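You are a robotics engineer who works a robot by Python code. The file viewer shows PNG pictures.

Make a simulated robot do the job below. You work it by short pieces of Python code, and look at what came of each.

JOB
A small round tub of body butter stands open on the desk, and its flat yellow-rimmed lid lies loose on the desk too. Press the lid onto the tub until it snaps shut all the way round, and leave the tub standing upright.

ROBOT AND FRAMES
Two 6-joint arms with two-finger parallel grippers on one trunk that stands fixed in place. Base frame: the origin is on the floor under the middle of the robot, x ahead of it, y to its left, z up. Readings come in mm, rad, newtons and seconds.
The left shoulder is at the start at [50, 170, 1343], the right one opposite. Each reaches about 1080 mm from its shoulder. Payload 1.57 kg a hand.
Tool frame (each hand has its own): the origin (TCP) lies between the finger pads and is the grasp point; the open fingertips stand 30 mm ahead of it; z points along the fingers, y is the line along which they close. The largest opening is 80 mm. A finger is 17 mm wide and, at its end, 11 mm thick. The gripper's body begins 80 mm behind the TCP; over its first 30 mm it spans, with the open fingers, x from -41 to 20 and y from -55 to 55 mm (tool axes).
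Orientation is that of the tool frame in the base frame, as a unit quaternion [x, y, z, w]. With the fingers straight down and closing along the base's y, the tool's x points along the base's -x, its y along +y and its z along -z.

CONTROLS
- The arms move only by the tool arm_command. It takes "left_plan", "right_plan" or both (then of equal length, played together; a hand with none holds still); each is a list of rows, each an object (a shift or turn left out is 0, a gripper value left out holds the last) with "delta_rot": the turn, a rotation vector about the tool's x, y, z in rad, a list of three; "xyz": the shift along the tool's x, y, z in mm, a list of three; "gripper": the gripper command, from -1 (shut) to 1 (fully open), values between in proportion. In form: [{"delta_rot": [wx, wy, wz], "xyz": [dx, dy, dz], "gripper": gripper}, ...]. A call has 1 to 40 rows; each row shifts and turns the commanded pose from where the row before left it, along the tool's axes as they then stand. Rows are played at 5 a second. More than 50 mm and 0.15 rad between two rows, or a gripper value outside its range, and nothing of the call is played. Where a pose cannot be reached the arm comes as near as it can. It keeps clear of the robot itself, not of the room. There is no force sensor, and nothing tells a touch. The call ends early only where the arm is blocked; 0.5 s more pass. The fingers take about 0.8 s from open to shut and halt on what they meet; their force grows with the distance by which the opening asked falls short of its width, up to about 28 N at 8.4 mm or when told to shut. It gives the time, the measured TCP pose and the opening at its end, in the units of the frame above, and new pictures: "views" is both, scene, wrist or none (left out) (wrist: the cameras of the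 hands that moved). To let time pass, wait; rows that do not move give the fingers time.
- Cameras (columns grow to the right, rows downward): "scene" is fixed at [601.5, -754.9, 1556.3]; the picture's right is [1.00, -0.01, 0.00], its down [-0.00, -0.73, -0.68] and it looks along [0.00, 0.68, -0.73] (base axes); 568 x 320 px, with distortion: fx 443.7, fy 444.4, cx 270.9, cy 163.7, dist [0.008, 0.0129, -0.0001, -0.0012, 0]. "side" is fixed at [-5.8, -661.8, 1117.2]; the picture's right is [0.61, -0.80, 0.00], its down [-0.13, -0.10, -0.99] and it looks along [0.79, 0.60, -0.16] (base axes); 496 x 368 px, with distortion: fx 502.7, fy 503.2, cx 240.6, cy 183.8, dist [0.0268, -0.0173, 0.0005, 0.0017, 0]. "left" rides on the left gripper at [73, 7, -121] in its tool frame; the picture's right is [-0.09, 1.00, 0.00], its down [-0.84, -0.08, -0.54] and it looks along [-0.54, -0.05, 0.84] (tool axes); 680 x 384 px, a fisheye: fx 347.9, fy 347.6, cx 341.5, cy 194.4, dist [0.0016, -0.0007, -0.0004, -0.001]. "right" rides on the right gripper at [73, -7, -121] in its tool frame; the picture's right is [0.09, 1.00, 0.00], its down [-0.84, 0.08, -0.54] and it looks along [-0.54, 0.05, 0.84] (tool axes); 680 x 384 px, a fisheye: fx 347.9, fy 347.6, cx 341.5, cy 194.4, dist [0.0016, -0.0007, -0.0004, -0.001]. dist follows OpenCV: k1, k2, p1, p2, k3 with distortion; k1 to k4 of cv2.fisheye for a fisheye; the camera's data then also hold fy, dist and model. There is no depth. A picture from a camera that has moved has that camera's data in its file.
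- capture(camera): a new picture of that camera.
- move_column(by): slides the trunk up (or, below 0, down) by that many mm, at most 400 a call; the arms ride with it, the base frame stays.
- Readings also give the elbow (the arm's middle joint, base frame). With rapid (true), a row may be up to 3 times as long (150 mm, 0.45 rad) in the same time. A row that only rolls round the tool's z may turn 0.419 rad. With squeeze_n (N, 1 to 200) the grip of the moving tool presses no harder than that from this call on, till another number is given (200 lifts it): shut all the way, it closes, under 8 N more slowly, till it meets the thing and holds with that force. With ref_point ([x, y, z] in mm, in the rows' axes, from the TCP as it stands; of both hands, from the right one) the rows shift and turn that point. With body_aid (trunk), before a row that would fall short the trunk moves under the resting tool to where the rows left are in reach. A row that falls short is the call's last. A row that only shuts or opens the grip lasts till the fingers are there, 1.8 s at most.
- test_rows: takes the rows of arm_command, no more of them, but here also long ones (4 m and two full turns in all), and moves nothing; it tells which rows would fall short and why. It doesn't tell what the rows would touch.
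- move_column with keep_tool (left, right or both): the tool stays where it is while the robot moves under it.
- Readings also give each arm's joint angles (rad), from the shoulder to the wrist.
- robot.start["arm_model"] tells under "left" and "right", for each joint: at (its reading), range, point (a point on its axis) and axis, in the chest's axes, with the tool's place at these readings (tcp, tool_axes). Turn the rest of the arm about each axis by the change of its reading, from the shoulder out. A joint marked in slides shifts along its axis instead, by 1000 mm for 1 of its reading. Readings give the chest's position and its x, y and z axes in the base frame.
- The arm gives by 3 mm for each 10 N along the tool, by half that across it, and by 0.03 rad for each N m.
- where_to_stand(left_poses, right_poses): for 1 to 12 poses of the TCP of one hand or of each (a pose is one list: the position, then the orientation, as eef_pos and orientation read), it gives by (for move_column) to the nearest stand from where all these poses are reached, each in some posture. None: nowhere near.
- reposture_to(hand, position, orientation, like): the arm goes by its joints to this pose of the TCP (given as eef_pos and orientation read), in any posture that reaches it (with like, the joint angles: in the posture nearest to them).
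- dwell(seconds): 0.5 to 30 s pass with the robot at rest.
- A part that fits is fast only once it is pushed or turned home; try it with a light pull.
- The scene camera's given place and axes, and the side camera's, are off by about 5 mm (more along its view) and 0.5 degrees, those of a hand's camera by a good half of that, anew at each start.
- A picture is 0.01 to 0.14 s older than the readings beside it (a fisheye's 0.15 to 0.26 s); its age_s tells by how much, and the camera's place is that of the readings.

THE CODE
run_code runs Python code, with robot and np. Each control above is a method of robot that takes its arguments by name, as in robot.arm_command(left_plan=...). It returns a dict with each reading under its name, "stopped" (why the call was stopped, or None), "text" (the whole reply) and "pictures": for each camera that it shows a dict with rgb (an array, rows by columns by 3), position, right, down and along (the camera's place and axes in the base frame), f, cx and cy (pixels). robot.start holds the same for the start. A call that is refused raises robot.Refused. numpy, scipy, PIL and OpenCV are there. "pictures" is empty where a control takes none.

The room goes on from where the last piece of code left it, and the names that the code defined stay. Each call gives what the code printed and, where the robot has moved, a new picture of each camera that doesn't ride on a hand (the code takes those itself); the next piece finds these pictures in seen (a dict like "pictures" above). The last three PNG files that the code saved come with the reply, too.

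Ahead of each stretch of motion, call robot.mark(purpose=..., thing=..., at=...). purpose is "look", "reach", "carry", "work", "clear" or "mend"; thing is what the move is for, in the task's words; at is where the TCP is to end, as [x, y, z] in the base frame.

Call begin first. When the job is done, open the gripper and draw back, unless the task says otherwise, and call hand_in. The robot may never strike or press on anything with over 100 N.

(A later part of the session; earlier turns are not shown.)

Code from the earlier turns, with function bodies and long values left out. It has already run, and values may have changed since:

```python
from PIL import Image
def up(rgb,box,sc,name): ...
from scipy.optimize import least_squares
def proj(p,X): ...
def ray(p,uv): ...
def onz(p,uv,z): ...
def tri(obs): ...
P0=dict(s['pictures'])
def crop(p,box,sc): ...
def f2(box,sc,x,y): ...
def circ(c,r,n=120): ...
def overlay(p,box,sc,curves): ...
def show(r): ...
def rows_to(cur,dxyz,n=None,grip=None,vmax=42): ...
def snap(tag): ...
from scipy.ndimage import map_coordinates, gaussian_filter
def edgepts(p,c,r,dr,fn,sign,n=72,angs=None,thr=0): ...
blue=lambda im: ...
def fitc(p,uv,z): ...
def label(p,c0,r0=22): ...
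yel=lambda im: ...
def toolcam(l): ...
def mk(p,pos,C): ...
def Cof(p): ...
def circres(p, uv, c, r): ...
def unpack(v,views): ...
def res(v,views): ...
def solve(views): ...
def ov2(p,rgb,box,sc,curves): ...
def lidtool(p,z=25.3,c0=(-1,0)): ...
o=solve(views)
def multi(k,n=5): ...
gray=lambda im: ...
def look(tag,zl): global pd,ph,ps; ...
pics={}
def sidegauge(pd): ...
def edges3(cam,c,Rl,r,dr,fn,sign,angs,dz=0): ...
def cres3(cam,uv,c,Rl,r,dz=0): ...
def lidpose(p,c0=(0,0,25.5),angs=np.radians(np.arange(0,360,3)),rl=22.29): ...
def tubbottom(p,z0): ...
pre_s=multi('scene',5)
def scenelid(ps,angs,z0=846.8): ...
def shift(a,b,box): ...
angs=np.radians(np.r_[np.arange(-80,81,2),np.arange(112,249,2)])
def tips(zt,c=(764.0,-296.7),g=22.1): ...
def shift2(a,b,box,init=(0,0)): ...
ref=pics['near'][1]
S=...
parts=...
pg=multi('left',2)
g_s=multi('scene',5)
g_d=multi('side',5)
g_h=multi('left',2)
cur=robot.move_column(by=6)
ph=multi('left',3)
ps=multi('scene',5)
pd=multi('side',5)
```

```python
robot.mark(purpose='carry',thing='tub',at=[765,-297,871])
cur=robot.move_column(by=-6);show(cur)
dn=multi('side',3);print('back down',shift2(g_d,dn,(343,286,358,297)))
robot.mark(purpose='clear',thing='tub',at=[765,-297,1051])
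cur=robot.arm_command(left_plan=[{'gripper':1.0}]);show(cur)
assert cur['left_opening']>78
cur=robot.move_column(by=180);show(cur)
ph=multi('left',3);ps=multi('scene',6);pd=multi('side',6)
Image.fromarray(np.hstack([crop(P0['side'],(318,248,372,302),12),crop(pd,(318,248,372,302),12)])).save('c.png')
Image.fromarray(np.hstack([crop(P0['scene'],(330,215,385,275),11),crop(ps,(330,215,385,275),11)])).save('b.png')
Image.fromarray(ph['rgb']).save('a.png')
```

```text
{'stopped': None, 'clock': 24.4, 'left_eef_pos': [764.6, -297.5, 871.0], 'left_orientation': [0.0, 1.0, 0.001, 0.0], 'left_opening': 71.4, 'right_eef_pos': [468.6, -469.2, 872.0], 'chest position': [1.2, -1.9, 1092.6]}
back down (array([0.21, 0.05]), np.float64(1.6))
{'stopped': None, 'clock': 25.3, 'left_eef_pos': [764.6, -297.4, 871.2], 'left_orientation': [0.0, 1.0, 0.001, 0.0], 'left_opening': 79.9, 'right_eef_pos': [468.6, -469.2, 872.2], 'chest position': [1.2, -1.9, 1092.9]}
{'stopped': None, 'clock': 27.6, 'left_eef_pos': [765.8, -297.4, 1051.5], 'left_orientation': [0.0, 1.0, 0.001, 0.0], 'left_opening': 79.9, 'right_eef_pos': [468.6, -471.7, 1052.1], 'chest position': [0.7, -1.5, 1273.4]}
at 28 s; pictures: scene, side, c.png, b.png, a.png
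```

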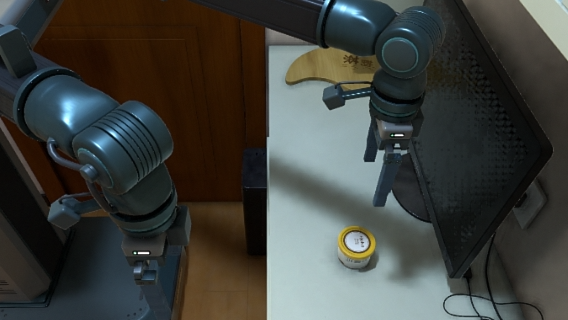

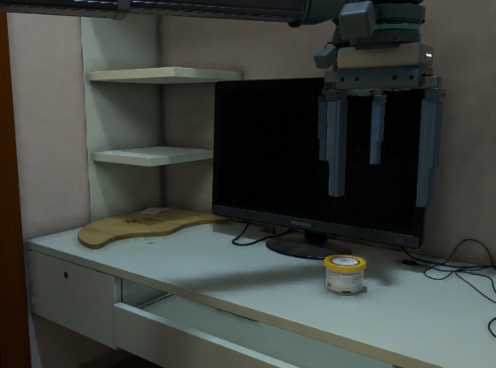

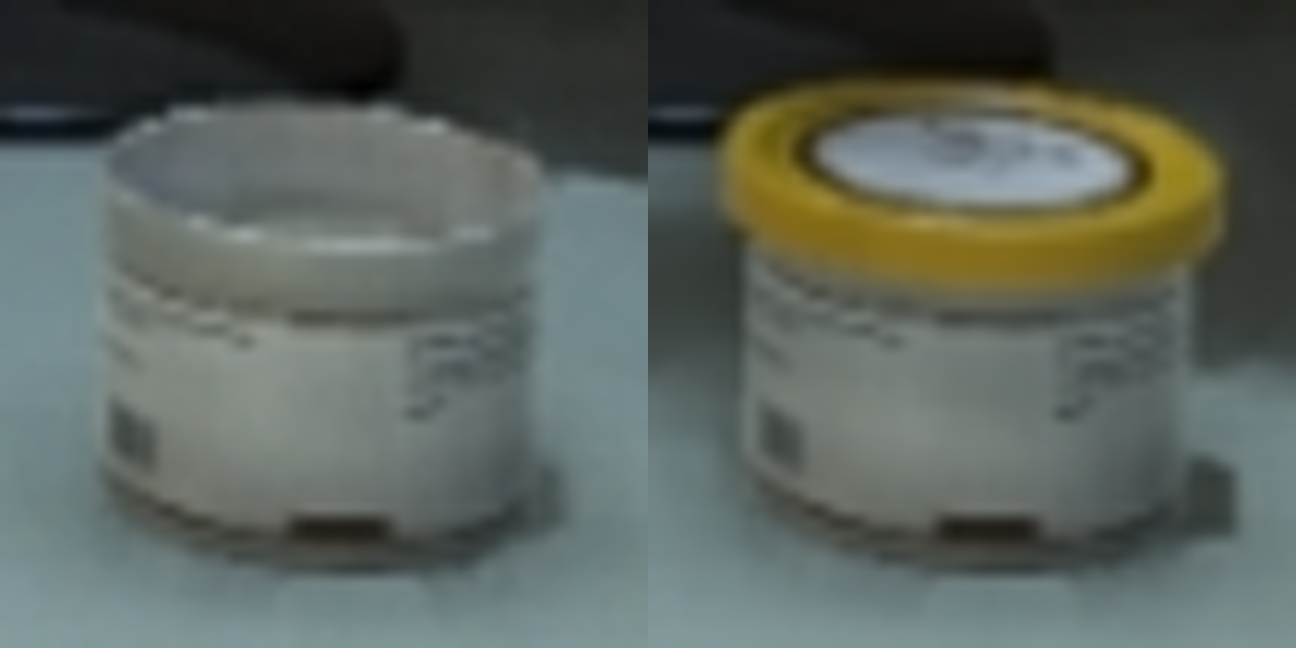

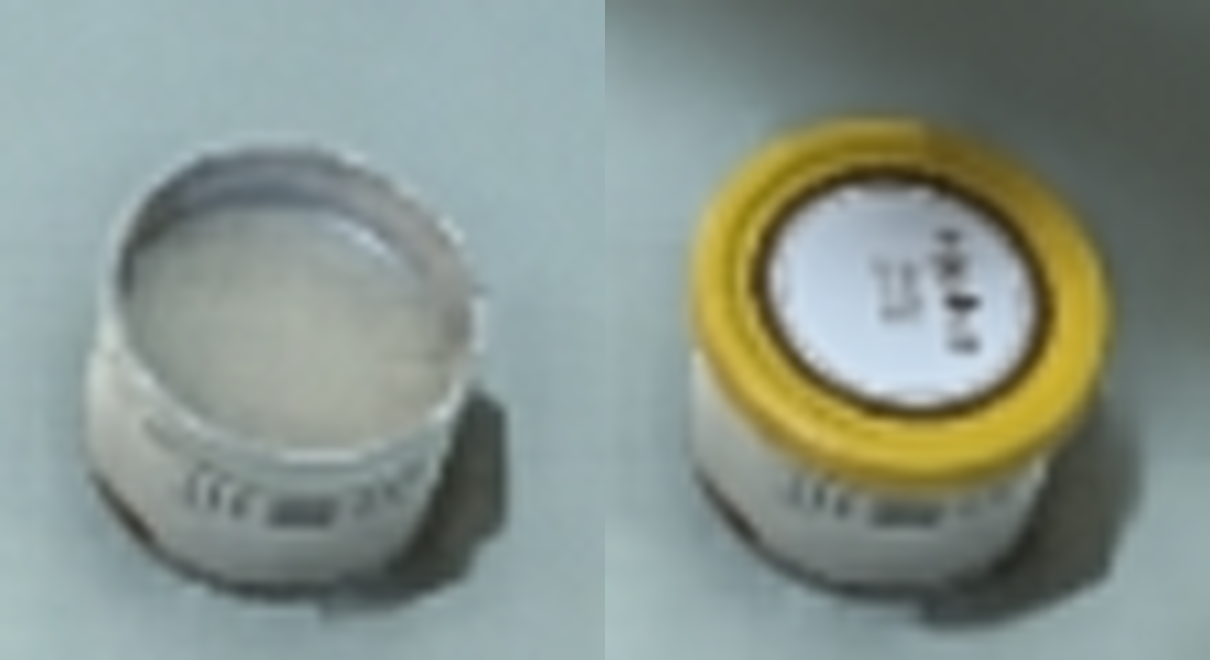

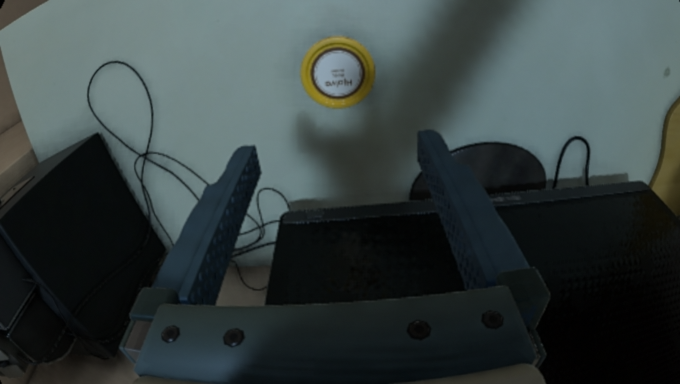

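Request:
hand_in()

```text
Handed in.
```

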